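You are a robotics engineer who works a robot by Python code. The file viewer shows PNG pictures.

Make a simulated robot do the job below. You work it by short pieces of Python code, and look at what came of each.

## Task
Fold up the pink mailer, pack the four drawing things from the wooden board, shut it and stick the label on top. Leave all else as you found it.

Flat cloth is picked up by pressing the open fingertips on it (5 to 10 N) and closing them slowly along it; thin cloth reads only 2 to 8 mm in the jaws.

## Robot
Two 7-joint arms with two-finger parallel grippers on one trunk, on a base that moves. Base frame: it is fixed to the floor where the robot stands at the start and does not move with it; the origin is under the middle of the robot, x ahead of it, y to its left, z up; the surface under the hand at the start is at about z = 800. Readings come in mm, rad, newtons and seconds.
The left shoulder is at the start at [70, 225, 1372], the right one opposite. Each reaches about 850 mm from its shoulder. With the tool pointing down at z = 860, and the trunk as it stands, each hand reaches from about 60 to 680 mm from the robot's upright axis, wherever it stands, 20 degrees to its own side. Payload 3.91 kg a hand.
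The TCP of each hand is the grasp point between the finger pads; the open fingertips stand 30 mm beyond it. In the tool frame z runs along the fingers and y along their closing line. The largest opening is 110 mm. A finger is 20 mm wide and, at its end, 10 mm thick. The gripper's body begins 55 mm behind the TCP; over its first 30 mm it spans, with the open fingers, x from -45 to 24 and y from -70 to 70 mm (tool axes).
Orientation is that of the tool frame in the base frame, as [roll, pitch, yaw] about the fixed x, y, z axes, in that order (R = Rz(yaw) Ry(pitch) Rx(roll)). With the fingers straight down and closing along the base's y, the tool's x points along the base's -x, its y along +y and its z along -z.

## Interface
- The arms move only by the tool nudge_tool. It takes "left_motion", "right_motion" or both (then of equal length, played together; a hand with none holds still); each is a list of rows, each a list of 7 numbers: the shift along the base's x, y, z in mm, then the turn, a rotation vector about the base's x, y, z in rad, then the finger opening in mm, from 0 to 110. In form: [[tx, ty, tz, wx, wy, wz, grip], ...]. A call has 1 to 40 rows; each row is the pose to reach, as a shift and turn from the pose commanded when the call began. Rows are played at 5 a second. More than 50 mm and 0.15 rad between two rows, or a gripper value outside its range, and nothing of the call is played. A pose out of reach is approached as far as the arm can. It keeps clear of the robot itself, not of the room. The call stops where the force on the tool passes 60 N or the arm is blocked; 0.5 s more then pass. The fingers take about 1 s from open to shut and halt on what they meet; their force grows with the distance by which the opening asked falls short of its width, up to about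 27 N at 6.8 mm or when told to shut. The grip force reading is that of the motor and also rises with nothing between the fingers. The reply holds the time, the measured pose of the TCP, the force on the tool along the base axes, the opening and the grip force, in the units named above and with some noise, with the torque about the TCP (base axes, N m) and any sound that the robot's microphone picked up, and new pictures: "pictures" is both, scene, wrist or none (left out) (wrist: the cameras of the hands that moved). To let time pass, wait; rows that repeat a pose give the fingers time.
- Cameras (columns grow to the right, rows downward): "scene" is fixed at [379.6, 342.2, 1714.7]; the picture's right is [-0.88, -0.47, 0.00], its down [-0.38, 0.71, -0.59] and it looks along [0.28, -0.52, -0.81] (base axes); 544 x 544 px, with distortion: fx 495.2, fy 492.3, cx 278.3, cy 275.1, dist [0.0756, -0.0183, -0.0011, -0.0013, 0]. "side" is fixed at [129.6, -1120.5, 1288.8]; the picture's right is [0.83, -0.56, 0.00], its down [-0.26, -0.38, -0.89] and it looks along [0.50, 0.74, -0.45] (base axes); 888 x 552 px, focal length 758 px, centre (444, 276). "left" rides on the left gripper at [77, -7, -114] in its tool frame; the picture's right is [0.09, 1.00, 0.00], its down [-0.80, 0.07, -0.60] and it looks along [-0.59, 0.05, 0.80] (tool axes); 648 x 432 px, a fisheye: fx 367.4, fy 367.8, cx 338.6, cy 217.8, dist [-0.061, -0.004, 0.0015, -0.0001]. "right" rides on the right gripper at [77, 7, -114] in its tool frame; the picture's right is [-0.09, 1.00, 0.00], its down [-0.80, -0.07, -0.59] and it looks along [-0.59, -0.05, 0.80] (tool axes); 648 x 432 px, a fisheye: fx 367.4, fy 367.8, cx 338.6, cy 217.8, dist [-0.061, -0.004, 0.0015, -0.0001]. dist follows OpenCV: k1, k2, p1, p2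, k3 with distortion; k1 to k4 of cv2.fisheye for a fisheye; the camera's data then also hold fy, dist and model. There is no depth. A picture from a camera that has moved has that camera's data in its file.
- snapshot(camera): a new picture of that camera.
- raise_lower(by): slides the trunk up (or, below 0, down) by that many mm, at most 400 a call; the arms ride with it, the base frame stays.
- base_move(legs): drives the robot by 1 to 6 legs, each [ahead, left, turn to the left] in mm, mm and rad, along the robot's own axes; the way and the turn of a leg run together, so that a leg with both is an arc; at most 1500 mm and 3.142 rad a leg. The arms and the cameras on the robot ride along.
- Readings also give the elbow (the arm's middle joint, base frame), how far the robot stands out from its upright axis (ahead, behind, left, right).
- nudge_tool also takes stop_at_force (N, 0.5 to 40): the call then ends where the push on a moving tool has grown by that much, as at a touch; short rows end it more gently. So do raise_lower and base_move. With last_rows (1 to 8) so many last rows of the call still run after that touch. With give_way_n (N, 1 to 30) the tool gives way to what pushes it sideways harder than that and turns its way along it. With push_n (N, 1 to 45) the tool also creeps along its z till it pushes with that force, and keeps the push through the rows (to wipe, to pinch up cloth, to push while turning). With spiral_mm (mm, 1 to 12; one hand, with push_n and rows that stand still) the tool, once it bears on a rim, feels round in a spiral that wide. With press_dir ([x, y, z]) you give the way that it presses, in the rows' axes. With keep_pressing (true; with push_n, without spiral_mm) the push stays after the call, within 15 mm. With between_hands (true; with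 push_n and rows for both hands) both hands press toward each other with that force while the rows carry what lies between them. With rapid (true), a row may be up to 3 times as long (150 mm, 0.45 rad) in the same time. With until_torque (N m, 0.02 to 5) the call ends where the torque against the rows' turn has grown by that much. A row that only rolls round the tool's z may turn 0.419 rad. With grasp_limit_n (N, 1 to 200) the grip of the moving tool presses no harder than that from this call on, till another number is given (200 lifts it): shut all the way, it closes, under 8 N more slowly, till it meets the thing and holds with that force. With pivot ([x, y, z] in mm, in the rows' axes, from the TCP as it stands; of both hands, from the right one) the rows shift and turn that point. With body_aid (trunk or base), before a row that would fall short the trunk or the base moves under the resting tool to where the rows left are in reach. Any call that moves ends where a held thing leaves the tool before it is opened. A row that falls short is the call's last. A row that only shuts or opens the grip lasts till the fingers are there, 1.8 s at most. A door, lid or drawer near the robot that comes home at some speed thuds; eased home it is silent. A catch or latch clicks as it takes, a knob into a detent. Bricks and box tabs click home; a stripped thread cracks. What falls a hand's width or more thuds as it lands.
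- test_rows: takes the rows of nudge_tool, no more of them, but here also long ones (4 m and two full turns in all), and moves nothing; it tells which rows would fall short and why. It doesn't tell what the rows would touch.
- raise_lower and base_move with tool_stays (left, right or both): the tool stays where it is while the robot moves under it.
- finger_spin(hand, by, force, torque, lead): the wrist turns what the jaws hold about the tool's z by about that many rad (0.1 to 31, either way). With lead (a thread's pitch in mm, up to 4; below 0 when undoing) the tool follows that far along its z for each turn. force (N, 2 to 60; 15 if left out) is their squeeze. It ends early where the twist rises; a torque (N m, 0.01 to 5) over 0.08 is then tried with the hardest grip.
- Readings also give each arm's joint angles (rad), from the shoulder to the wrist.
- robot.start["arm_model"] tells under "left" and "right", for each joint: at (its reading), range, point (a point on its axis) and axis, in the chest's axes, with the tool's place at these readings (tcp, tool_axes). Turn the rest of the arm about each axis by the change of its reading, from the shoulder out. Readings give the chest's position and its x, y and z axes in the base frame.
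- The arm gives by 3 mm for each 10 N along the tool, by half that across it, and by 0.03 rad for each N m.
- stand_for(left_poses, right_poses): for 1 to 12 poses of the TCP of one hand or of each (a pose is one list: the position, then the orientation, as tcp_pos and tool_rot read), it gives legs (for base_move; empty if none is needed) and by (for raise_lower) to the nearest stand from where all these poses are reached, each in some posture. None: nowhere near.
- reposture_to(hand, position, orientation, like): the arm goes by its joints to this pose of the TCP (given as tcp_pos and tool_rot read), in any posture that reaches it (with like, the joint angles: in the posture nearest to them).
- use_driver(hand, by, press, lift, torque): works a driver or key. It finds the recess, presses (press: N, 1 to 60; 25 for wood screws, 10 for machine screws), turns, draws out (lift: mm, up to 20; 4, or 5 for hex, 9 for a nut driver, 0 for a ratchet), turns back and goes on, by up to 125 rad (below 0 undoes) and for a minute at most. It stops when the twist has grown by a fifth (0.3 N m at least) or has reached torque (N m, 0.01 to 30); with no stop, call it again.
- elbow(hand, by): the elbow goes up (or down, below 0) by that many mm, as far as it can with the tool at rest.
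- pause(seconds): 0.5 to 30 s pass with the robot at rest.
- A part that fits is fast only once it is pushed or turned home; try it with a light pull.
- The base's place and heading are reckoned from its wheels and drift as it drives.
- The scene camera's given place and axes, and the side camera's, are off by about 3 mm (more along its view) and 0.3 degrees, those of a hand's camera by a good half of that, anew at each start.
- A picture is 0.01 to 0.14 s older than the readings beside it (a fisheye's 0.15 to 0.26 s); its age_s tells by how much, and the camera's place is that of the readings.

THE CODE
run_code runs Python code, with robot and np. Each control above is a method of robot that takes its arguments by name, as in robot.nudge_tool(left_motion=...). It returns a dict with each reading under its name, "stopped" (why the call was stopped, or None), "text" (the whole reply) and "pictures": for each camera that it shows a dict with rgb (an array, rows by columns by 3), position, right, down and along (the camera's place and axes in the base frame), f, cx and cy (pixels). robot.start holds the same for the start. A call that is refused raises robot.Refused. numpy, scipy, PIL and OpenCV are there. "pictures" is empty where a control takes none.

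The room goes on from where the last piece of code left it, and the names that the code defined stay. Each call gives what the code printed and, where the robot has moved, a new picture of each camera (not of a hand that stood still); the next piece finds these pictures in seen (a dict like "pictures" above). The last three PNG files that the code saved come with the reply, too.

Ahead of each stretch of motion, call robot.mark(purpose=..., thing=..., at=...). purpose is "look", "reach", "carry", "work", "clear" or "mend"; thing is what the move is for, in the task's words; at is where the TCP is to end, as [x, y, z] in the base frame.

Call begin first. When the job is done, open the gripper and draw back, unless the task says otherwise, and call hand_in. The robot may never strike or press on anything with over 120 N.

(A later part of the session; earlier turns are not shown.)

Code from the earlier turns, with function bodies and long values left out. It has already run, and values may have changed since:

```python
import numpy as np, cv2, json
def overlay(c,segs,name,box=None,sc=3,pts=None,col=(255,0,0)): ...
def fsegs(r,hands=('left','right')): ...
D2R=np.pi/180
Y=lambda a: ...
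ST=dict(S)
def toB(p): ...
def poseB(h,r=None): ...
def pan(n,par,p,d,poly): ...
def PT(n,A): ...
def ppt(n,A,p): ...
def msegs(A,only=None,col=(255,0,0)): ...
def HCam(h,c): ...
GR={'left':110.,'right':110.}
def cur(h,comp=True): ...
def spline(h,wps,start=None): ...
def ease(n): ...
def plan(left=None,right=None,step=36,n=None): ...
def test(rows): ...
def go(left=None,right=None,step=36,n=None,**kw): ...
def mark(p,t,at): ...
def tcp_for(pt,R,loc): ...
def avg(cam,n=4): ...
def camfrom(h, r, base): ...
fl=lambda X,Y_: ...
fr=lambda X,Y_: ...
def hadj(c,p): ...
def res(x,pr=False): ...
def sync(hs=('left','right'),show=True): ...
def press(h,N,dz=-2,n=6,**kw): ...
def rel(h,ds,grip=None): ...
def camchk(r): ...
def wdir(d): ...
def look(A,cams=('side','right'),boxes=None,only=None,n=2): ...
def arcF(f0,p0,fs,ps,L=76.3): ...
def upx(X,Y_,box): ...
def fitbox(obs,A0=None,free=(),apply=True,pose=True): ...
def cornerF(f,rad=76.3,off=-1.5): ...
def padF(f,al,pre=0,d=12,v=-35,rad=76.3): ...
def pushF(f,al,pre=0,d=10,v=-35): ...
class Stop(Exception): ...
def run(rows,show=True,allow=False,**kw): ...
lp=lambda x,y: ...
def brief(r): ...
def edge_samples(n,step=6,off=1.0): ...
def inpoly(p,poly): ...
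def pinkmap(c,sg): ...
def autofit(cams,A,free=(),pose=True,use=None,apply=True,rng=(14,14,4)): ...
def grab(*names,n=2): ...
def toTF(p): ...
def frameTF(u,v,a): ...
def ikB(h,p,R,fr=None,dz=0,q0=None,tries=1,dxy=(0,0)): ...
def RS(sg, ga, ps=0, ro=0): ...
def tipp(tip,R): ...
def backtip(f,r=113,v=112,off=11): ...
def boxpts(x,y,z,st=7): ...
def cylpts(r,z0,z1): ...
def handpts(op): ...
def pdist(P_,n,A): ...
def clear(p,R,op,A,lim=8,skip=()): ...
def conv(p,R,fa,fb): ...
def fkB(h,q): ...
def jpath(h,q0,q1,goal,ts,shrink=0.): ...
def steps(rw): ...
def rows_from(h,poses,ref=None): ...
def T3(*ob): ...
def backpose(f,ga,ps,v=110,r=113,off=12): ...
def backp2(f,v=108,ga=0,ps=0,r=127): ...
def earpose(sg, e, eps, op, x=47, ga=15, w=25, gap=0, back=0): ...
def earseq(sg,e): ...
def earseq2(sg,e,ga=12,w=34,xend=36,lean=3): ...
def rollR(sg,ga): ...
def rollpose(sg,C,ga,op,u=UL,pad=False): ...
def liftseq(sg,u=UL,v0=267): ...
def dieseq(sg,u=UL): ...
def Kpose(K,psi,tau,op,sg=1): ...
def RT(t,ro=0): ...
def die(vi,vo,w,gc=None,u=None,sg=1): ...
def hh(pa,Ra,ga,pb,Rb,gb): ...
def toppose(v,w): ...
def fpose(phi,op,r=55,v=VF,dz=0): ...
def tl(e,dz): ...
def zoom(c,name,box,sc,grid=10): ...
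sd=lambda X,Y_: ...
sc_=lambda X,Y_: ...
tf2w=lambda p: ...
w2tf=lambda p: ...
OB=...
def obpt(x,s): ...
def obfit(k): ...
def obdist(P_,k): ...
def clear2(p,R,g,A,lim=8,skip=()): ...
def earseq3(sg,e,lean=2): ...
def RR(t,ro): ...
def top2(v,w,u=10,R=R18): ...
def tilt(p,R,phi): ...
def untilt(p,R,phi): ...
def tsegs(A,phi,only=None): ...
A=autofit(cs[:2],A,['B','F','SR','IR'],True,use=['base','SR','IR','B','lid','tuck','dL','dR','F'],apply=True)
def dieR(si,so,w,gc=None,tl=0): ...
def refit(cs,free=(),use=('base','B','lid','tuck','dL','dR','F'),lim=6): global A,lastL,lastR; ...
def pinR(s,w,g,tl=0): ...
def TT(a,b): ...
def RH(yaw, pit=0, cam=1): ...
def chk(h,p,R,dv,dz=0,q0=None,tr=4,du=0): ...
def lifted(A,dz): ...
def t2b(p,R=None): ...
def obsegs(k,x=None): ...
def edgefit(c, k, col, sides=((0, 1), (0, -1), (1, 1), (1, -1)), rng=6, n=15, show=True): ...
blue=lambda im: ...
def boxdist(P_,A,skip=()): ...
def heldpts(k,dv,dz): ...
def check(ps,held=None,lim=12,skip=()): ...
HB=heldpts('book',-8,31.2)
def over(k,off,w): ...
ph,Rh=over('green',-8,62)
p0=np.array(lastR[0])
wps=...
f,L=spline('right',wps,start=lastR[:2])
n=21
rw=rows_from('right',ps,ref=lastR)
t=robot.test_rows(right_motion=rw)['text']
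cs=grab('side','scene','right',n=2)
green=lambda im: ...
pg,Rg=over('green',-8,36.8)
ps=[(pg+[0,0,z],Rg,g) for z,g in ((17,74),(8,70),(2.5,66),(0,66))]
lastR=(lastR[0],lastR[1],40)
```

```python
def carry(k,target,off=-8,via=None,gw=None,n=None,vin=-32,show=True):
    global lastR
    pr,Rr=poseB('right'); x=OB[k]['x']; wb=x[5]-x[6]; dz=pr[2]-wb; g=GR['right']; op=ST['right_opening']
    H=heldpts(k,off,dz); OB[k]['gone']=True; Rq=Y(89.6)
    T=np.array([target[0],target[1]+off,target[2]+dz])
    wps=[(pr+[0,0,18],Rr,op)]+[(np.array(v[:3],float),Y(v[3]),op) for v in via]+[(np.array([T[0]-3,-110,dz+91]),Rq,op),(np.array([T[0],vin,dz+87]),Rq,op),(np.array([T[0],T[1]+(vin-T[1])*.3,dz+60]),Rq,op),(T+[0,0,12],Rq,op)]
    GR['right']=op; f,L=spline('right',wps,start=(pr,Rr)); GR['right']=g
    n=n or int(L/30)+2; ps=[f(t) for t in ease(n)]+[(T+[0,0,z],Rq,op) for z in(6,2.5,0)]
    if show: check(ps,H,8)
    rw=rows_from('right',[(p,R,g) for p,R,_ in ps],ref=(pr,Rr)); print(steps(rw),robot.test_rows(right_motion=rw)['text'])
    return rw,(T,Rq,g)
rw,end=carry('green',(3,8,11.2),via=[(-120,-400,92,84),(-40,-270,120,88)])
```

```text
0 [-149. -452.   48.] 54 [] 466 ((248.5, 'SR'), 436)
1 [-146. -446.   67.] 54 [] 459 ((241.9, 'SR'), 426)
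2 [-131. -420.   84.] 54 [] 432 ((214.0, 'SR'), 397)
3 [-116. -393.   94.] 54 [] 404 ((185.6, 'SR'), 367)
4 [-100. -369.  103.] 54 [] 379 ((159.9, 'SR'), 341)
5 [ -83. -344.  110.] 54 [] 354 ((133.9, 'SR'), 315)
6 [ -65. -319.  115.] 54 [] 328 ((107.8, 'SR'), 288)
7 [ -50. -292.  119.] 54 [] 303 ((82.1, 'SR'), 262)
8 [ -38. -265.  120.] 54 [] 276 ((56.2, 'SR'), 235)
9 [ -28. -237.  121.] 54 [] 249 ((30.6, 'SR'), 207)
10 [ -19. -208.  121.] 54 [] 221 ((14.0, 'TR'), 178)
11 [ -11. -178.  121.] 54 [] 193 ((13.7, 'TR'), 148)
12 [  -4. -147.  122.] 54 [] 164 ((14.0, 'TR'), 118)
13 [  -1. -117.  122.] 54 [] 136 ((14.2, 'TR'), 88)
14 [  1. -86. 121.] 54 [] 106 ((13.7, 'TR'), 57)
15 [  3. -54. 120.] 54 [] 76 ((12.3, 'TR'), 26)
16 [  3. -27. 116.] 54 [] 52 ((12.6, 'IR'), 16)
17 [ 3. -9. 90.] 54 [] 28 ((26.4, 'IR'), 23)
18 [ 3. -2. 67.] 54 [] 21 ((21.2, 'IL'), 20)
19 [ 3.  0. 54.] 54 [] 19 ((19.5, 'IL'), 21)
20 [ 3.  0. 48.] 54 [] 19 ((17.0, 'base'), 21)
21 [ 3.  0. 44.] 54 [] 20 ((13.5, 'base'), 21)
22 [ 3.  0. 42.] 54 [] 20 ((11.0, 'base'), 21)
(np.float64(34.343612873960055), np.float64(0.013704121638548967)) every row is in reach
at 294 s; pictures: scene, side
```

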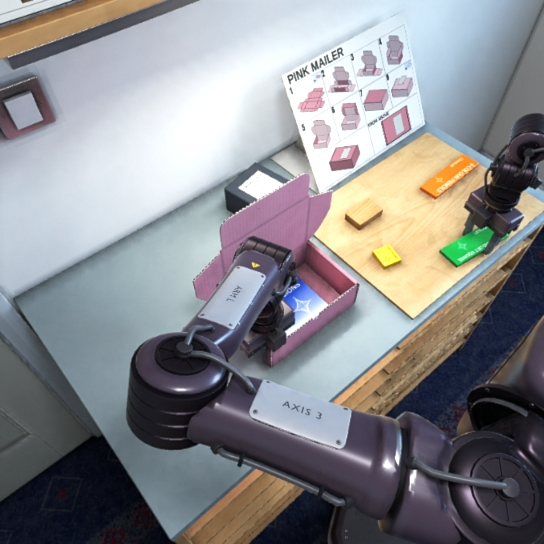

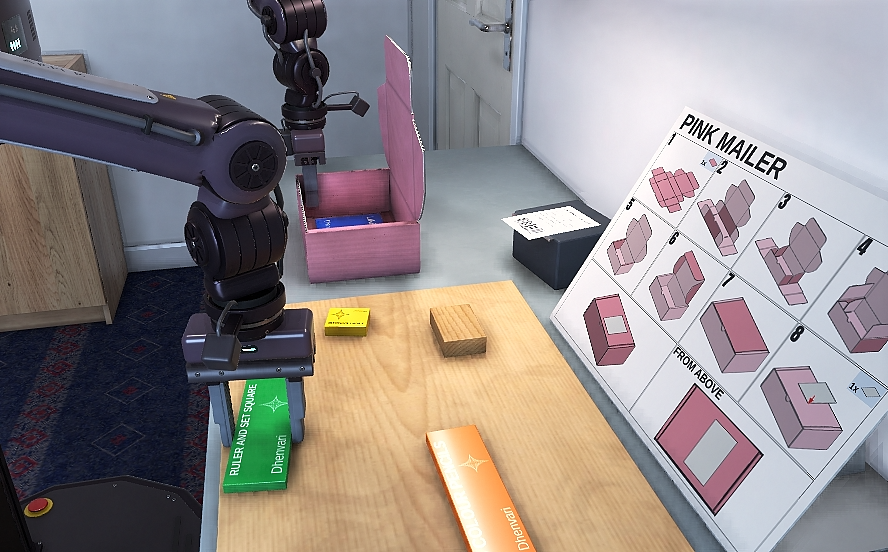

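```python
def samp(L,vmax=34,slow=(),v0=12):
    s=0; out=[]; v=v0
    while s<L-1:
        lim=vmax
        for a,b,vs in slow:
            if s+v>=L-a and s<=L-b: lim=min(lim,vs)
        v=min(lim,v+11 if out else v0,max(7,(L-s)*.62)); s=min(L,s+v); out.append(s/L)
    out[-1]=1; return out
def carry(k,target,off=-8,via=None,vin=-30,show=True):
    pr,Rr=poseB('right'); x=OB[k]['x']; wb=x[5]-x[6]; dz=pr[2]-wb; g=GR['right']; op=ST['right_opening']
    H=heldpts(k,off,dz); OB[k]['gone']=True; Rq=Y(89.6)
    T=np.array([target[0],target[1]+off,target[2]+dz])
    wps=[(pr+[0,0,18],Rr,op)]+[(np.array(v[:3],float),Y(v[3]),op) for v in via]+[(np.array([T[0]-3,-110,dz+91]),Rq,op),(np.array([T[0],vin,dz+87]),Rq,op),(np.array([T[0],T[1]+(vin-T[1])*.25,dz+62]),Rq,op),(T+[0,0,5],Rq,op)]
    GR['right']=op; f,L=spline('right',wps,start=(pr,Rr)); GR['right']=g
    ps=[f(t) for t in samp(L,36,[(125,0,16)])]+[(T+[0,0,z],Rq,op) for z in(2,0)]
    if show: check(ps,H,8)
    rw=rows_from('right',[(p,R,g) for p,R,_ in ps],ref=(pr,Rr)); t=robot.test_rows(right_motion=rw)['text']; print(steps(rw),t); assert 'every row' in t
    return rw,(T,Rq,g)
rw,end=carry('green',(3,8,11.2),via=[(-120,-400,92,84),(-40,-270,120,88)],show=False)
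mark('carry','ruler and set square',end[0])
r=run(dict(right_motion=rw)); lastR=end
```

```text
(np.float64(38.126922621299165), np.float64(0.016194798561394975)) every row is in reach
t 300.2 stopped: None
  left p [-53.8 116.1  55. ] zyx [179.7   0.2   0.3] F [-1.  -0.6  0.7]  T [-0.12 -0.25  0.04] op 8.9 g 26.7 q [ 1.72  0.6  -2.09  1.75 -1.13  0.04 -0.45]
  right p [ 3.2  0.6 42.1] zyx [90.  -0.3 -0.1] F [-0.6  1.5  1.3]  T [ 0.15  0.01 -0.01] op 54.5 g 14.3 q [ 1.59 -0.11 -2.03  1.05 -1.17  0.23  1.21]
  | stops so far: 2, the hardest at 89 N
at 300 s; pictures: scene, right, side
```

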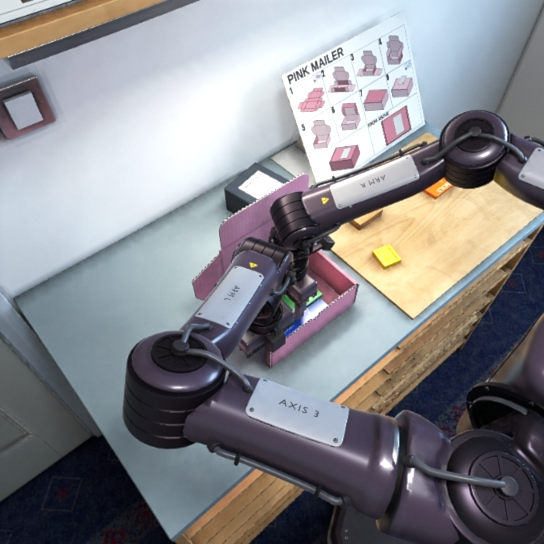

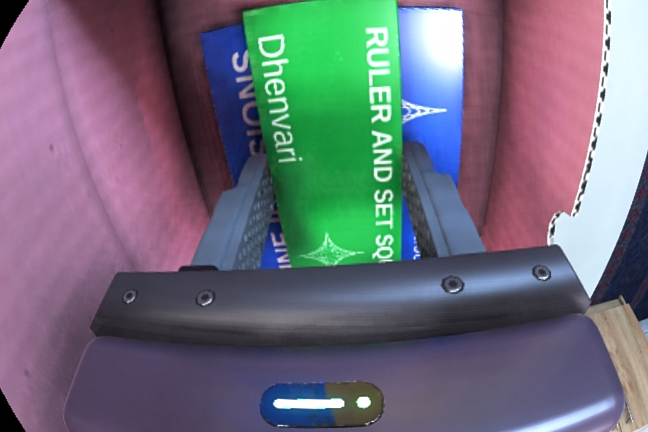

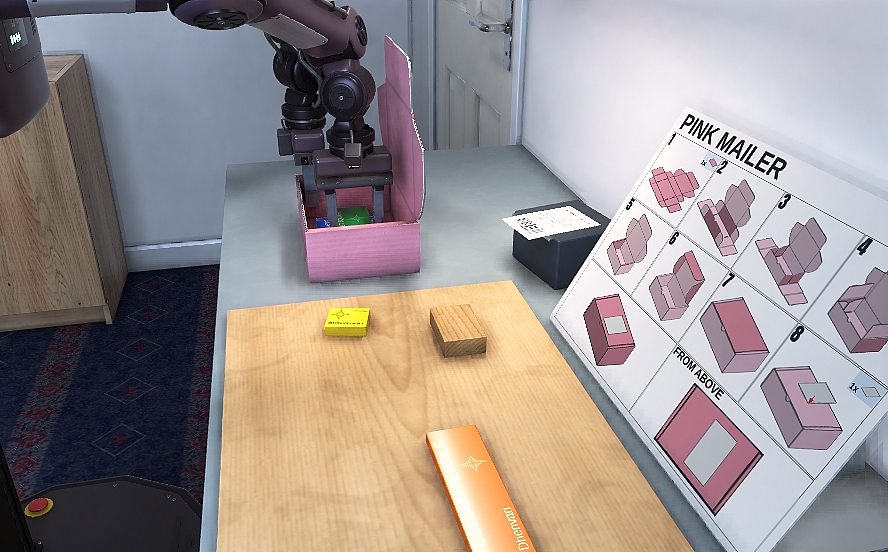

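```python
def leave(to,op,via,g1):
    ph,Rh=to; p0=np.array(lastR[0]); g=GR['right']; GR['right']=g1
    wps=[(p0+[0,0,20],None,g1),(np.array([p0[0],-18,104.]),None,g1),(np.array([-2,-65,125.]),None,op),(np.array([-4,-150,126.]),None,op)]+[(np.array(v[:3],float),Y(v[3]),op) for v in via]+[(ph+[0,8,14],Rh,op),(ph,Rh,op)]
    f,L=spline('right',wps,start=lastR[:2]); GR['right']=g
    ps=[(p0+[0,0,.5],lastR[1],g1),(p0+[0,0,1],lastR[1],g1)]+[f(t) for t in samp(L,38,v0=8)]
    bad=[(i,clear2(p,R,g_,A,7)) for i,(p,R,g_) in enumerate(ps) if clear2(p,R,g_,A,7)]; print(bad)
    rw=rows_from('right',ps,ref=lastR); t=robot.test_rows(right_motion=rw)['text']; print(len(rw),steps(rw),t); assert 'every row' in t
    return rw,ps[-1]
rw,end=leave(over('orange',-6,60),68,[(10,-380,108,91)],68)
mark('reach','colour pencils',end[0])
r=run(dict(right_motion=rw)); lastR=end
cs=grab('side','scene','right',n=2)
orange=lambda im:2*(im[...,0]-im[...,2])-im[...,1]*.5
o=edgefit(cs[2],'orange',orange,rng=5)
overlay(cs[2],obsegs('orange')+fsegs(ST,('right',)),'c.png',None,2.2,col=(0,255,0))
```

```text
[]
23 (np.float64(42.395176360933526), np.float64(0.004017325838430543)) every row is in reach
t 306.3 stopped: None
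  left p [-53.5 114.   53.5] zyx [179.6   0.1   0.4] F [1.4 0.1 1.5]  T [-0.05  0.18 -0.03] op 8.9 g 27.0 q [ 1.72  0.61 -2.09  1.75 -1.13  0.04 -0.46]
  right p [  35.8 -588.2   59.7] zyx [92.1 -0.2 -0.3] F [-0.1  1.   0.7]  T [ 0.01 -0.01  0.  ] op 68.7 g 0.0 q [ 1.6   0.8  -2.19  0.68 -1.17  0.47 -0.06]
  | stops so far: 2, the hardest at 89 N
orange axis 0 side 1 offset -0.82 slope -0.01 deg n 9 sd 1.22
orange axis 0 side -1 offset 1.67 slope -0.52 deg n 7 sd 0.30
at 306 s; pictures: scene, right, side, c.png
```

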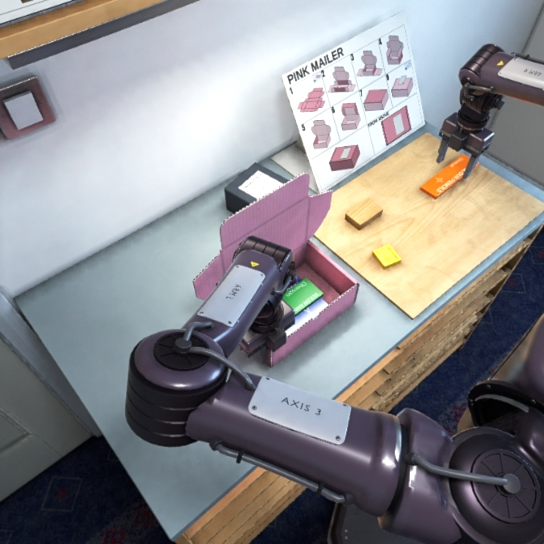

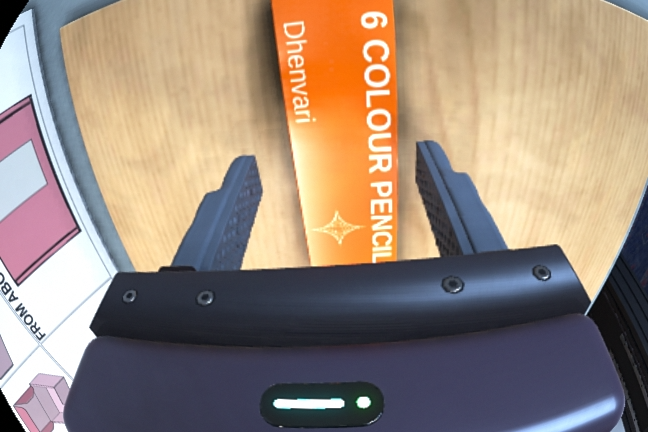

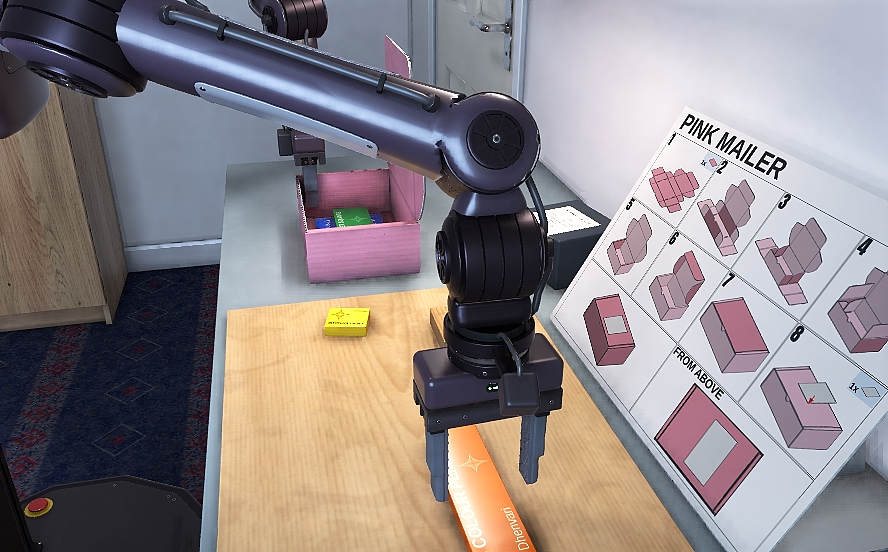

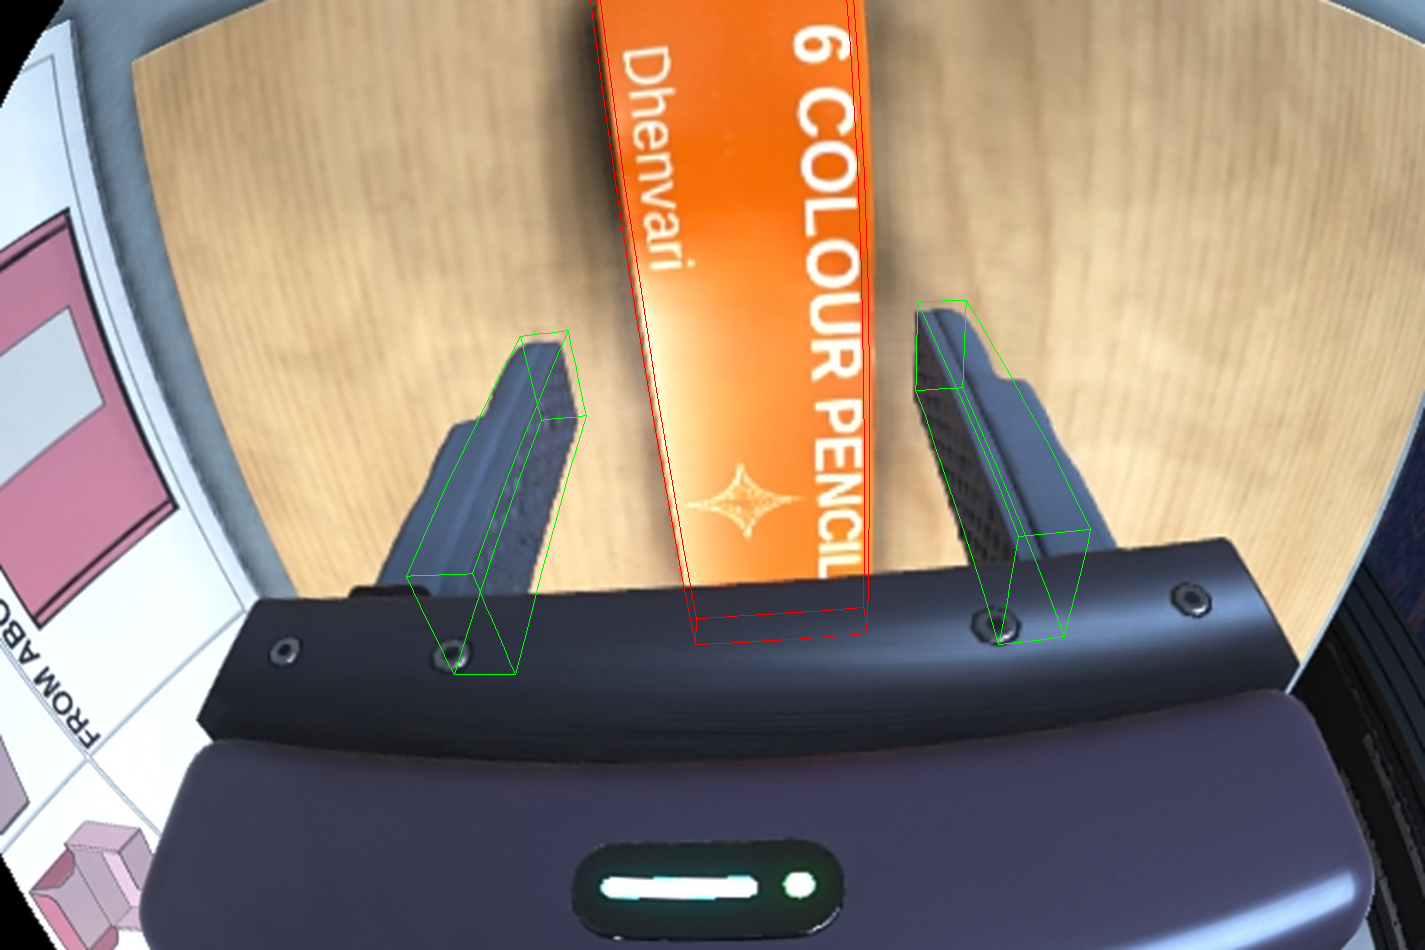

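```python
OB['orange']['x'][0]-=.6; OB['orange']['x'][5]=15.3
pg,Rg=over('orange',-6,37)
lastR=(*poseB('right'),68)
ps=[(pg+[0,0,z],Rg,g) for z,g in ((16,68),(8,64),(2.5,60),(0,60))]
mark('reach','colour pencils',pg)
r=run(dict(right_motion=rows_from('right',ps,ref=lastR)),show=False); lastR=ps[-1]
r=run(rel('right',[(0,0,0)],grip=35),grasp_limit_n=15); lastR=(lastR[0],lastR[1],35)
rw,end=carry('orange',(3,8,20.6),off=-6,via=[(30,-530,88,92),(5,-330,119,90)],vin=-18)
```

```text
t 308.3 stopped: None
  left p [-53.6 114.1  53.5] zyx [179.6   0.1   0.4] F [0.3 0.8 2.2] Fm [0.23 0.32 1.82] T [-0.04  0.18  0.02] op 8.9 g 26.4 q [ 1.72  0.6  -2.09  1.75 -1.13  0.04 -0.45]
  right p [  34.1 -588.2   37.1] zyx [92.2  0.1  0.1] F [ 0.3 -1.2  1.6] Fm [-0.05  0.07  0.82] T [-0.01 -0.    0.01] op 48.9 g 15.1 q [ 1.53  0.77 -2.19  0.62 -1.13  0.5  -0.06]
  | stops so far: 2, the hardest at 89 N
0 [  34. -588.   50.] 49 [] 599 ((335.5, 'dR'), 559)
1 [  34. -582.   66.] 49 [] 592 ((324.4, 'dR'), 551)
2 [  31. -547.   83.] 49 [] 558 ((286.4, 'dR'), 514)
3 [  28. -512.   93.] 49 [] 523 ((250.2, 'dR'), 478)
4 [  24. -477.  101.] 49 [] 489 ((215.8, 'dR'), 443)
5 [  18. -442.  107.] 49 [] 454 ((181.3, 'dR'), 407)
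6 [  13. -406.  113.] 49 [] 419 ((147.6, 'dR'), 370)
7 [   8. -370.  117.] 49 [] 383 ((115.6, 'dR'), 334)
8 [   5. -334.  119.] 49 [] 348 ((86.8, 'dR'), 298)
9 [   4. -298.  120.] 49 [] 313 ((62.2, 'dR'), 262)
10 [   3. -262.  121.] 49 [] 277 ((47.8, 'SR'), 226)
11 [   2. -226.  122.] 49 [] 243 ((18.0, 'TR'), 190)
12 [   1. -190.  123.] 49 [] 207 ((13.4, 'TR'), 154)
13 [   0. -154.  123.] 49 [] 172 ((14.0, 'TR'), 118)
14 [   0. -118.  124.] 49 [] 136 ((14.3, 'TR'), 82)
15 [  1. -80. 123.] 49 [] 99 ((13.7, 'TR'), 44)
16 [  1. -62. 123.] 49 [] 83 ((13.2, 'TR'), 27)
17 [  2. -45. 122.] 49 [] 67 ((12.5, 'TR'), 14)
18 [  3. -30. 121.] 49 [] 53 ((11.7, 'TR'), 12)
19 [  3. -18. 120.] 49 [] 42 ((13.3, 'IR'), 13)
20 [  3.  -8. 109.] 49 [] 34 ((16.6, 'IR'), 23)
21 [ 3. -2. 92.] 49 [] 22 ((15.3, 'IL'), 22)
22 [ 3.  1. 77.] 49 [] 20 ((12.3, 'IL'), 23)
23 [ 3.  2. 65.] 49 [] 18 ((11.1, 'IL'), 22)
24 [ 3.  2. 58.] 49 [] 18 ((10.8, 'IL'), 22)
25 [ 3.  2. 55.] 49 [] 17 ((10.8, 'IL'), 23)
26 [ 3.  2. 53.] 49 [] 17 ((10.8, 'IL'), 23)
(np.float64(38.847197057996944), np.float64(0.006162207091107202)) every row is in reach
at 308 s; pictures: scene, right, side
```

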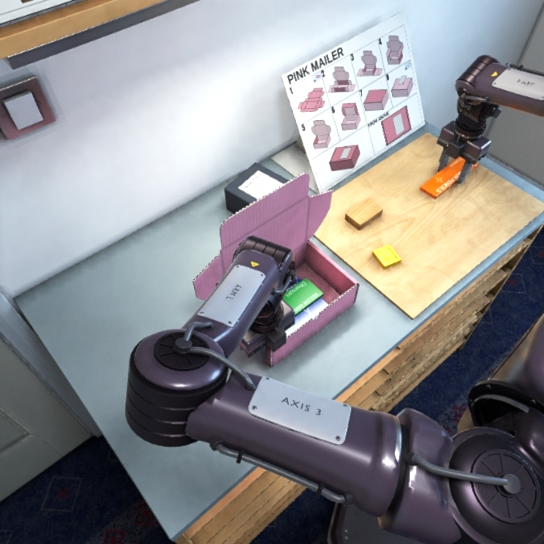

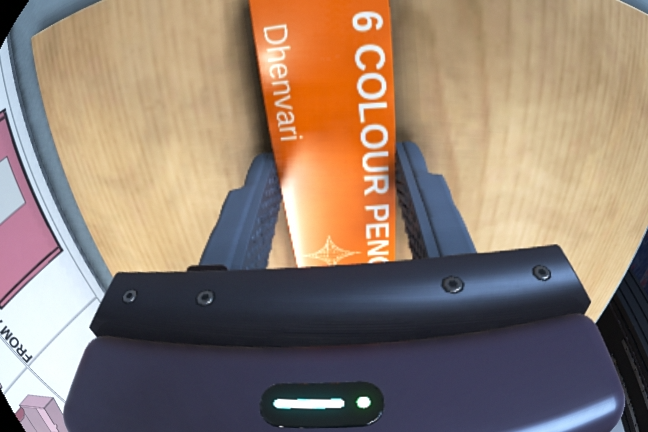

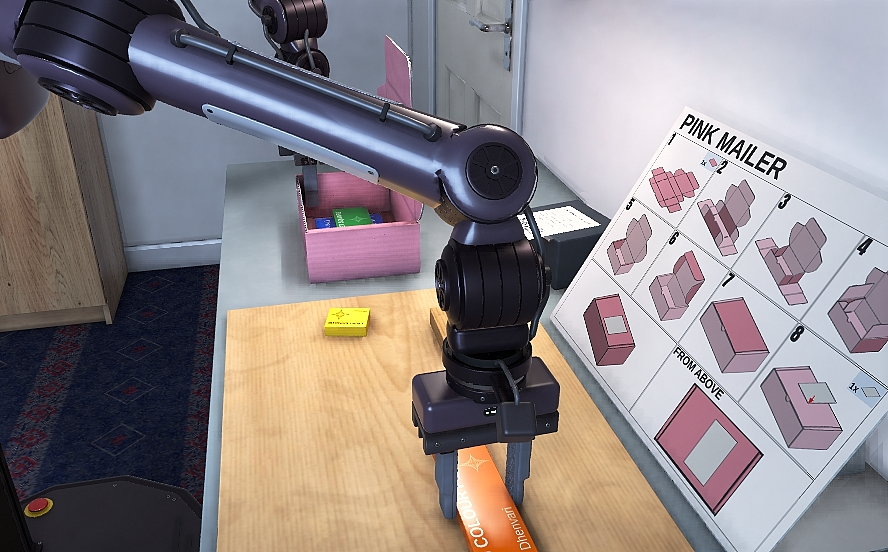

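```python
mark('carry','colour pencils',end[0])
r=run(dict(right_motion=rw)); lastR=end
```

```text
t 314.6 stopped: None
  left p [-53.4 116.   54.7] zyx [179.6   0.1   0.4] F [0.5 0.6 3.6]  T [-0.05  0.29  0.03] op 8.9 g 27.0 q [ 1.72  0.6  -2.09  1.75 -1.13  0.04 -0.45]
  right p [ 1.7  2.9 54.9] zyx [89.4  0.   0.1] F [ 0.2 -0.5  0. ]  T [-0.    0.01  0.  ] op 48.4 g 15.6 q [ 1.61 -0.1  -2.02  1.08 -1.18  0.25  1.23]
  | stops so far: 2, the hardest at 89 N
at 315 s; pictures: scene, right, side
```

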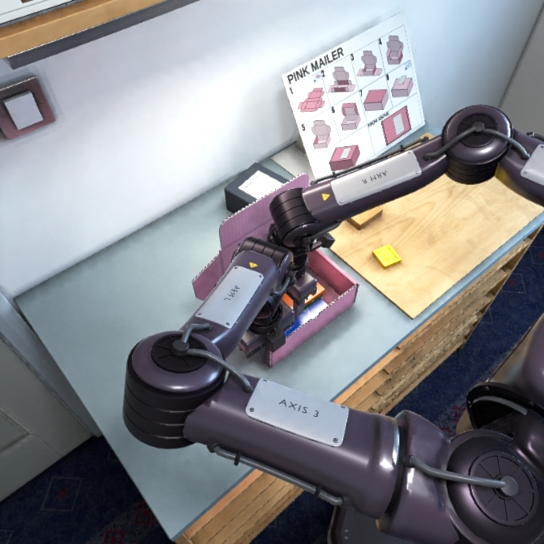

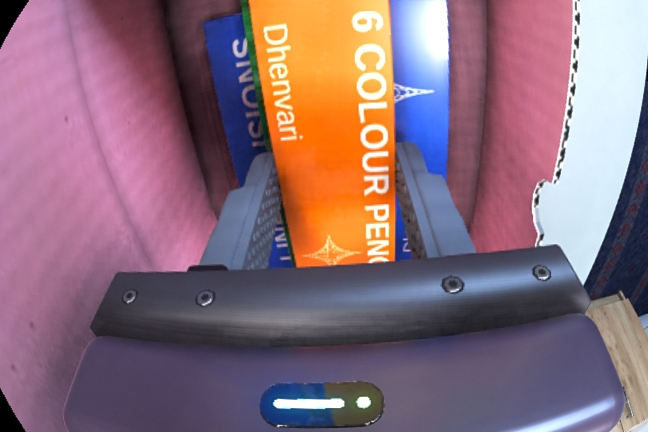

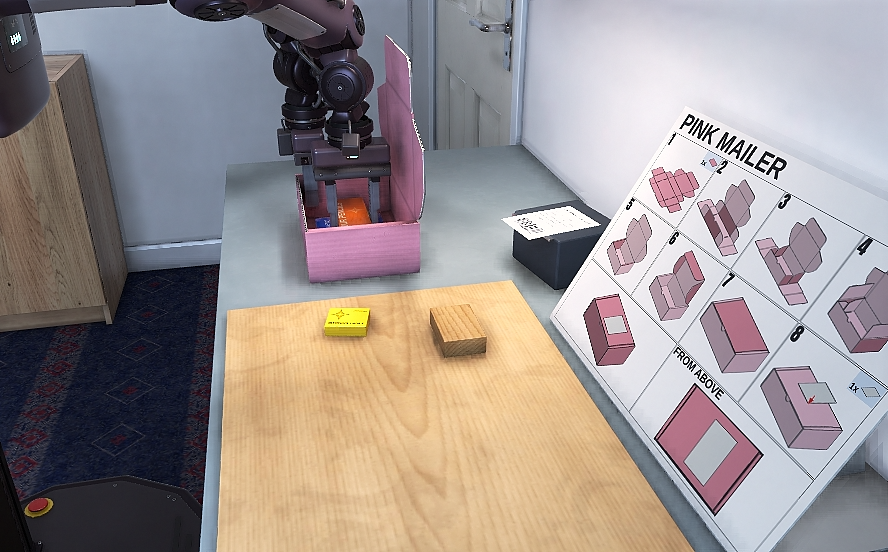

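```python
r=run(rel('right',[(.8,0,-1.2),(1,0,-2.1)]),show=False); lastR=(np.array(lastR[0])+[1,0,-2.1],lastR[1],35); brief(r)
def leave(to,op,via,g1,top=126):
    ph,Rh=to; p0=np.array(lastR[0]); g=GR['right']; GR['right']=g1
    wps=[(p0+[0,0,18],None,g1),(np.array([p0[0],-22,108.]),None,g1),(np.array([-2,-68,124.]),None,op)]+[(np.array(v[:3],float),Y(v[3]),op) for v in via]+[(ph+[0,6,16],Rh,op),(ph,Rh,op)]
    f,L=spline('right',wps,start=lastR[:2]); GR['right']=g
    ps=[(p0+[0,0,.5],lastR[1],g1),(p0+[0,0,1],lastR[1],g1)]+[f(t) for t in samp(L,34,v0=8)]
    bad=[(i,clear2(p,R,g_,A,9)) for i,(p,R,g_) in enumerate(ps) if clear2(p,R,g_,A,9)]; print(bad)
    rw=rows_from('right',ps,ref=lastR); t=robot.test_rows(right_motion=rw)['text']; print(len(rw),steps(rw),t); assert 'every row' in t
    return rw,ps[-1]
rw,end=leave(over('yellow',0,62),68,[(-10,-135,124,86),(-30,-215,108,79)],64)
mark('reach','erasers',end[0])
r=run(dict(right_motion=rw)); lastR=end
cs=grab('side','scene','right',n=2)
yel=lambda im:(im[...,1]-im[...,2])*1.5
o=edgefit(cs[2],'yellow',yel,rng=5)
overlay(cs[2],obsegs('yellow')+fsegs(ST,('right',)),'c.png',None,2.2,col=(0,255,0))
```

```text
t 315.2 stopped: None
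  left p [-53.4 116.   54.7] zyx [179.6   0.2   0.4] F [-0.5  1.   2.2]  T [-0.06 -0.67  0.04] op 8.9 g 26.9 q [ 1.72  0.6  -2.09  1.75 -1.13  0.04 -0.46]
  right p [ 2.6  3.2 53.1] zyx [89.6  0.1  0.1] F [-0.3 -1.5  4.2]  T [-0.02  0.06  0.03] op 48.4 g 14.7 q [ 1.61 -0.11 -2.03  1.06 -1.18  0.25  1.22]
  | stops so far: 2, the hardest at 89 N
[(14, [('f+', 'yellow', 16.2), ('f-', 'yellow', 16.2)])]
15 (np.float64(34.94250861736262), np.float64(0.049450995473172686)) every row is in reach
t 320.2 stopped: None
  left p [-52.9 115.7  53.7] zyx [179.6   0.1   0.4] F [0.5 1.6 0.7]  T [-0.04  0.19  0.03] op 8.9 g 26.8 q [ 1.71  0.6  -2.09  1.74 -1.13  0.04 -0.46]
  right p [ -43.5 -256.3   62.1] zyx [75.9 -0.2  0.2] F [ 0.5 -0.5 -0.1]  T [-0.03  0.01  0.04] op 67.6 g 0.1 q [ 1.75  0.71 -2.11  1.74 -1.13  0.06  1.24]
  | stops so far: 2, the hardest at 89 N
yellow axis 0 side 1 offset 1.87 slope 2.35 deg n 8 sd 0.14
yellow axis 0 side -1 offset -2.07 slope -0.23 deg n 15 sd 0.09
yellow axis 1 side 1 offset 2.35 slope 0.00 deg n 13 sd 0.14
yellow axis 1 side -1 offset 0.85 slope 0.84 deg n 15 sd 0.10
at 320 s; pictures: scene, right, side, c.png
```

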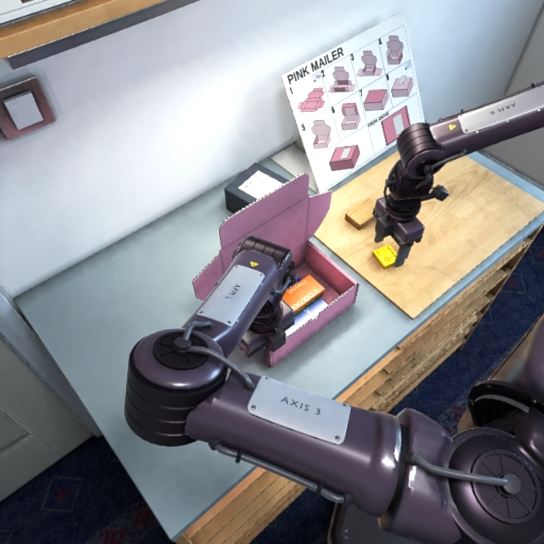

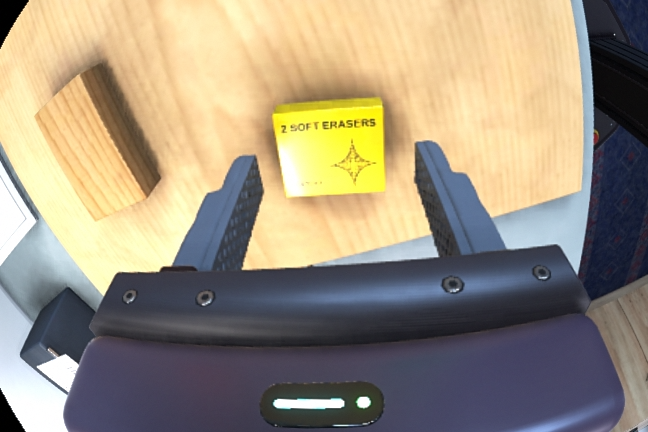

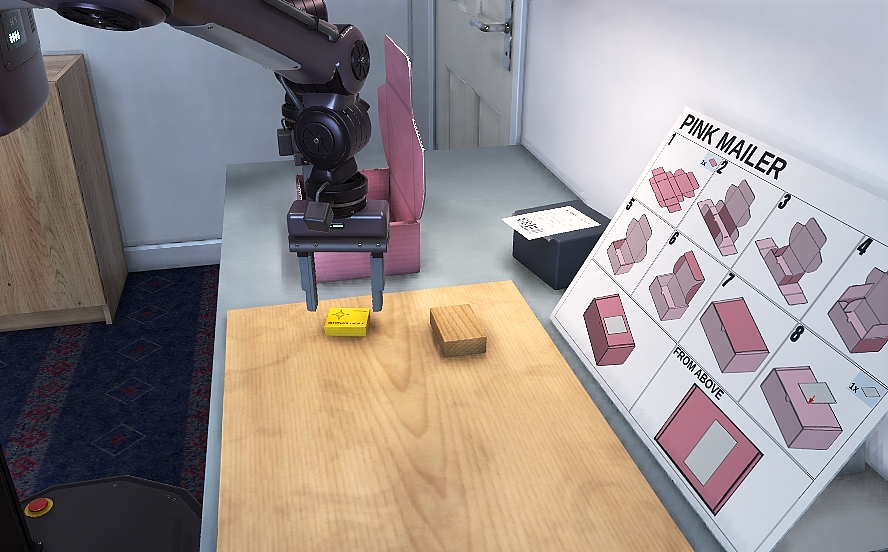

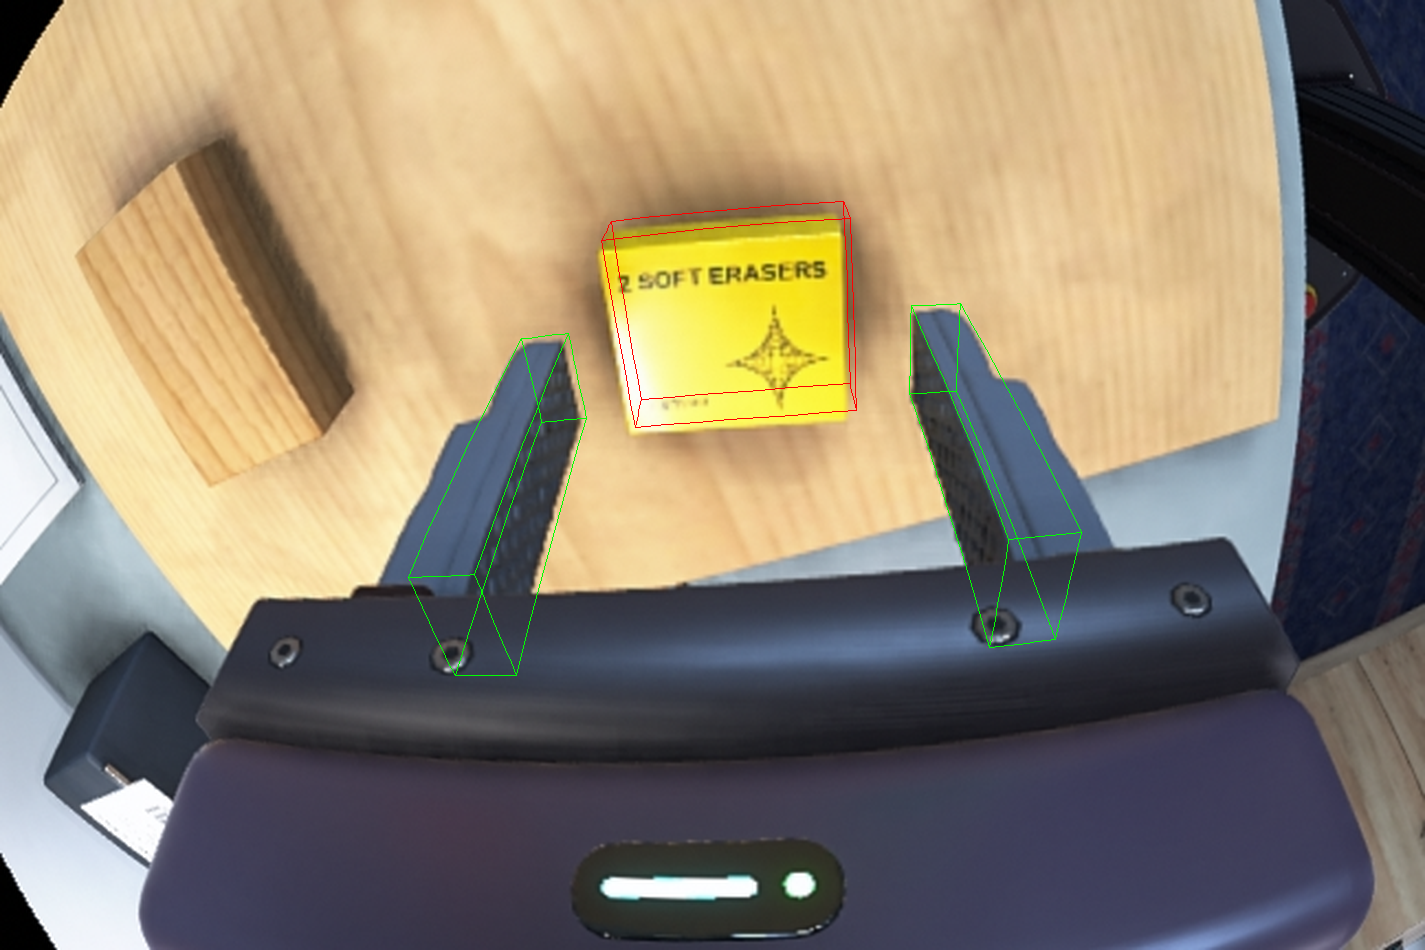

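```python
x=OB['yellow']['x']; x[0]+=1.5; x[1]+=.8; x[5]=17.5
pg,Rg=over('yellow',0,37.5)
lastR=(*poseB('right'),68)
ps=[(pg+[0,0,z],Rg,g) for z,g in ((17,68),(8,64),(2.5,60),(0,60))]
mark('reach','erasers',pg)
r=run(dict(right_motion=rows_from('right',ps,ref=lastR)),show=False); lastR=ps[-1]
r=run(rel('right',[(0,0,0)],grip=35),grasp_limit_n=12); lastR=(lastR[0],lastR[1],35)
assert 46<r['right_opening']<53
pr,Rr=poseB('right'); dz=pr[2]-5; op=r['right_opening']; H=heldpts('yellow',0,dz); OB['yellow']['gone']=True; Rq=Y(89.6)
T=np.array([3,-12,31.4+dz])
wps=[(pr+[0,2,22],Rr,op),(np.array([-30,-205,112.]),Y(80),op),(np.array([-8,-120,dz+92]),Y(87),op),(np.array([2,-55,dz+86]),Rq,op),(T+[0,-6,28],Rq,op),(T+[0,0,5],Rq,op)]
GR['right']=op; f,L=spline('right',wps,start=(pr,Rr)); GR['right']=35
ps=[f(t) for t in samp(L,32,[(90,0,18)])]+[(T+[0,0,z],Rq,op) for z in(2,0)]
check(ps,H,8)
rw=rows_from('right',[(p,R,35) for p,R,_ in ps],ref=(pr,Rr)); t=robot.test_rows(right_motion=rw)['text']; print(steps(rw),t); assert 'every row' in t
mark('carry','erasers',T)
r=run(dict(right_motion=rw)); lastR=(T,Rq,35)
```

```text
t 322.9 stopped: None
  left p [-52.9 115.6  53.7] zyx [179.6   0.1   0.4] F [0.6 1.1 1.7] Fm [0.37 0.78 2.38] T [-0.02  0.2   0.  ] op 8.9 g 27.3 q [ 1.71  0.6  -2.09  1.74 -1.13  0.04 -0.46]
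  right p [ -40.1 -255.1   39.1] zyx [76.1  0.5 -0.2] F [0.1 0.7 1.3] Fm [0.15 0.04 0.2 ] T [-0.02 -0.06 -0.01] op 49.5 g 10.4 q [ 1.69  0.68 -2.12  1.68 -1.09  0.05  1.22]
  | stops so far: 2, the hardest at 89 N
0 [ -40. -254.   52.] 50 [] 261 ((106.3, 'SR'), 299)
1 [ -40. -249.   72.] 50 [] 256 ((101.3, 'SR'), 289)
2 [ -35. -227.   99.] 50 [] 237 ((79.7, 'SR'), 264)
3 [ -29. -200.  114.] 50 [] 213 ((53.8, 'SR'), 236)
4 [ -21. -171.  121.] 50 [] 186 ((28.4, 'SR'), 207)
5 [ -12. -139.  125.] 50 [] 155 ((14.3, 'TR'), 176)
6 [  -5. -107.  126.] 50 [] 125 ((14.7, 'TR'), 145)
7 [  0. -75. 123.] 50 [] 95 ((18.1, 'IR'), 113)
8 [  2. -58. 121.] 50 [] 80 ((31.4, 'IR'), 97)
9 [  3. -41. 115.] 50 [] 65 ((46.3, 'lid'), 81)
10 [  3. -25. 103.] 50 [] 46 ((46.1, 'lid'), 70)
11 [  3. -16.  89.] 50 [] 35 ((46.2, 'B'), 69)
12 [  3. -13.  78.] 50 [] 32 ((43.7, 'base'), 74)
13 [  3. -12.  70.] 50 [] 31 ((36.2, 'base'), 78)
14 [  3. -12.  67.] 50 [] 31 ((33.2, 'base'), 81)
15 [  3. -12.  65.] 50 [] 31 ((31.2, 'base'), 82)
(np.float64(34.905517071180604), np.float64(0.043966457921341795)) every row is in reach
t 326.5 stopped: None
  left p [-52.8 116.   53.7] zyx [179.5   0.2   0.1] F [-0.4 -0.5  5.2]  T [-0.11  0.37 -0.01] op 8.9 g 26.7 q [ 1.72  0.6  -2.09  1.74 -1.13  0.04 -0.46]
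  right p [  1.6 -12.4  65.1] zyx [89.4 -0.3 -0.1] F [-0.4  0.   0.5]  T [-0.05  0.05 -0.03] op 49.5 g 10.6 q [ 1.65 -0.05 -2.03  1.15 -1.17  0.25  1.25]
  | stops so far: 2, the hardest at 89 N
at 326 s; pictures: scene, right, side
```

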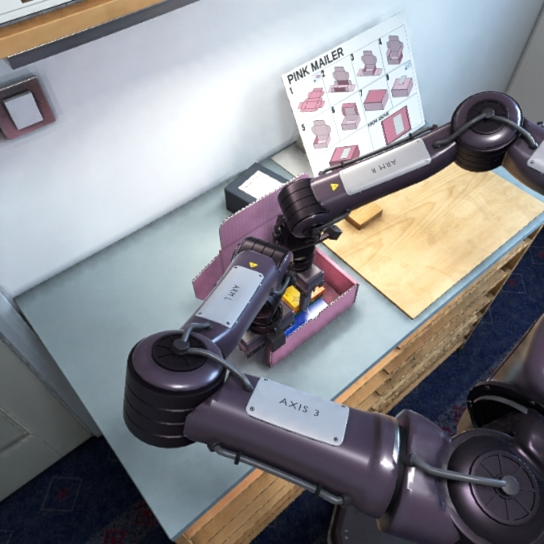

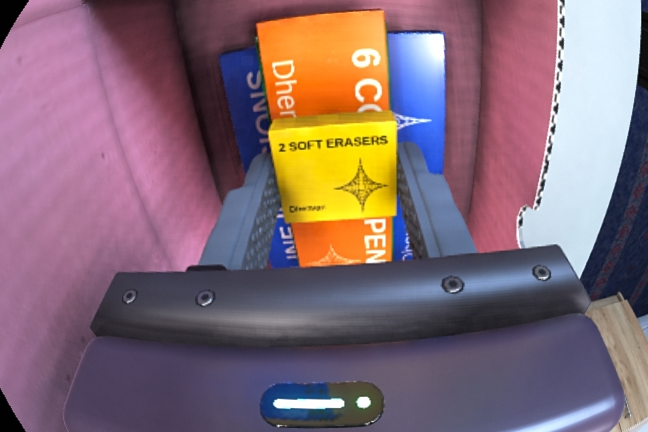

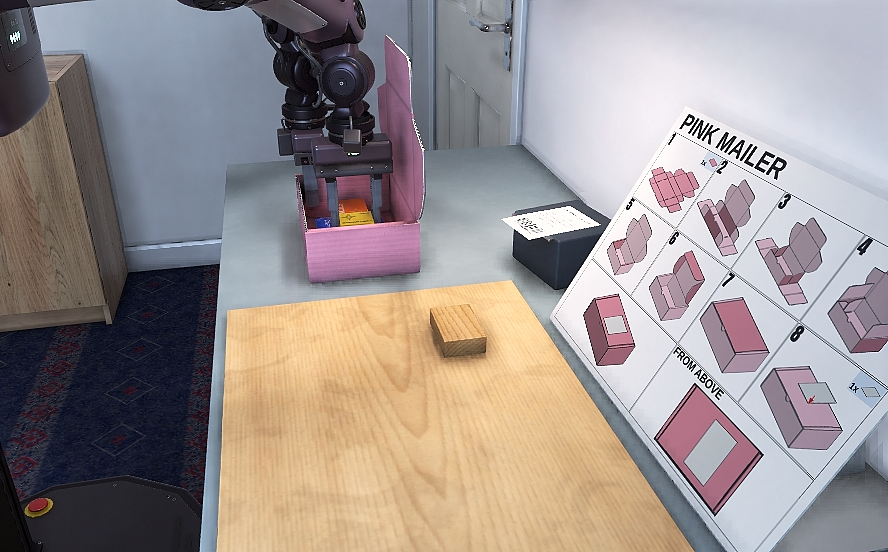

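```python
OB['pile']={'x':np.r_[toTF([2,6,0])[:2],0,56,184,44,44]}
UL_=75.2; VF_=107
def flapseq(sg,R,w0=148,w1=178):
    out=[]; dn=R[:,2]
    for eps,x,op in [(4,54,60),(16,54,60),(31,54,60),(47,54,60),(63,54,60),(77,54,60),(88,52,56),(98,50,52),(112,50,48.5),(127,50,43),(142,50,34),(156,50,24),(167,50,15)]:
        a=eps*D2R; H=np.array([UL_,sg*VF_,0]); d=np.array([-np.sin(a),sg*np.cos(a),0]); n=np.array([np.cos(a),sg*np.sin(a),0])
        P_=H+x*d+1.5*n; lat=op/2+.5+(8 if eps<=90 else 0)
        tip=P_+[lat,sg*(10*abs(dn[2])-1),np.interp(eps,[70,142],[w0,w1])]; out.append((tipp(tip,R),R,op))
    fin=tipp((UL_-1.8,sg*(VF_-50),w1),R)
    return out+[(fin,R,7),(fin,R,0),(fin,R,0)]
RF=RT(80); fs=flapseq(-1,RF)
p0=np.array(lastR[0]); GR['right']=64
wps=[(p0+[0,0,18],None,64),(np.array([2,-35,110.]),RT(3),60),(np.array([3,-110,140.]),RT(20),40),(np.array([15,-190,156.]),RT(48),20),(np.array([55,-222,157.]),RT(70),14),(np.array([105,-221,155.]),RF,14),(np.array([120,-207,153.5]),RF,26),(np.array([121,-192,153.]),RF,40)]
f,L=spline('right',wps,start=lastR[:2]); GR['right']=35
psR=[(p0+[0,0,-.7],lastR[1],64),(p0+[0,0,-.7],lastR[1],64)]+[f(t) for t in samp(L,34,v0=8)]
check(psR,None,9); print('stroke'); check(fs,None,4,skip=('dR',))
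rw=rows_from('right',psR+fs,ref=lastR); print(len(rw),steps(rw)); print(robot.test_rows(right_motion=rw[:40])['text'])
```

```text
0 [  3. -12.  65.] 64 [('f+', 'pile', 3.4), ('f-', 'pile', 5.6)] 32 
1 [  3. -12.  65.] 64 [('f+', 'pile', 3.4), ('f-', 'pile', 5.6)] 32 
2 [  3. -12.  74.] 64 [('f+', 'pile', 3.4), ('f-', 'pile', 5.6)] 32 
3 [  3. -15.  91.] 63 [] 35 
4 [  2. -38. 112.] 59 [] 66 
5 [  2. -67. 126.] 51 [] 106 
6 [  3. -97. 136.] 44 [] 140 
7 [   3. -121.  143.] 38 [] 163 
8 [   5. -143.  148.] 33 [] 182 
9 [   8. -162.  152.] 28 [] 199 
10 [  11. -179.  155.] 24 [] 214 
11 [  16. -192.  156.] 20 [] 227 
12 [  24. -205.  157.] 18 [] 240 
13 [  36. -216.  157.] 16 [] 252 
14 [  51. -222.  157.] 14 [] 261 
15 [  79. -222.  156.] 14 [] 269 
16 [ 113. -217.  154.] 19 [] 277 
17 [ 121. -202.  153.] 31 [] 264 
18 [ 121. -196.  153.] 37 [] 257 
19 [ 121. -192.  153.] 40 [] 253 
stroke
0 [ 111. -191.  153.] 60 [] 244 
1 [ 100. -190.  153.] 60 [] 238 
2 [  87. -184.  153.] 60 [] 229 
3 [  75. -175.  153.] 60 [] 216 
4 [  66. -163.  153.] 60 [] 202 
5 [  61. -151.  156.] 60 [] 189 
6 [  60. -141.  161.] 56 [] 180 
7 [  52. -132.  165.] 52 [('f-', 'lid', 2.3)] 170 
8 [  53. -120.  171.] 48 [('f-', 'lid', 1.7)] 161 
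9 [  56. -108.  177.] 43 [('f-', 'lid', 2.4)] 153 
10 [ 61. -99. 183.] 34 [('f-', 'lid', 2.4)] 148 
11 [ 66. -92. 183.] 24 [('f-', 'lid', 2.6)] 147 
12 [ 70. -89. 183.] 15 [('f-', 'lid', 2.6)] 149 
13 [ 73. -87. 183.] 7 [('f+', 'lid', 2.9), ('f-', 'lid', 1.5)] 148 
14 [ 73. -87. 183.] 0 [('f+', 'lid', -0.6), ('f-', 'lid', -1.5)] 149 
15 [ 73. -87. 183.] 0 [('f+', 'lid', -0.6), ('f-', 'lid', -1.5)] 149 
36 (np.float64(34.07832431530455), np.float64(0.11333333333333354))
every row is in reach
at 326 s; pictures: scene, side
```

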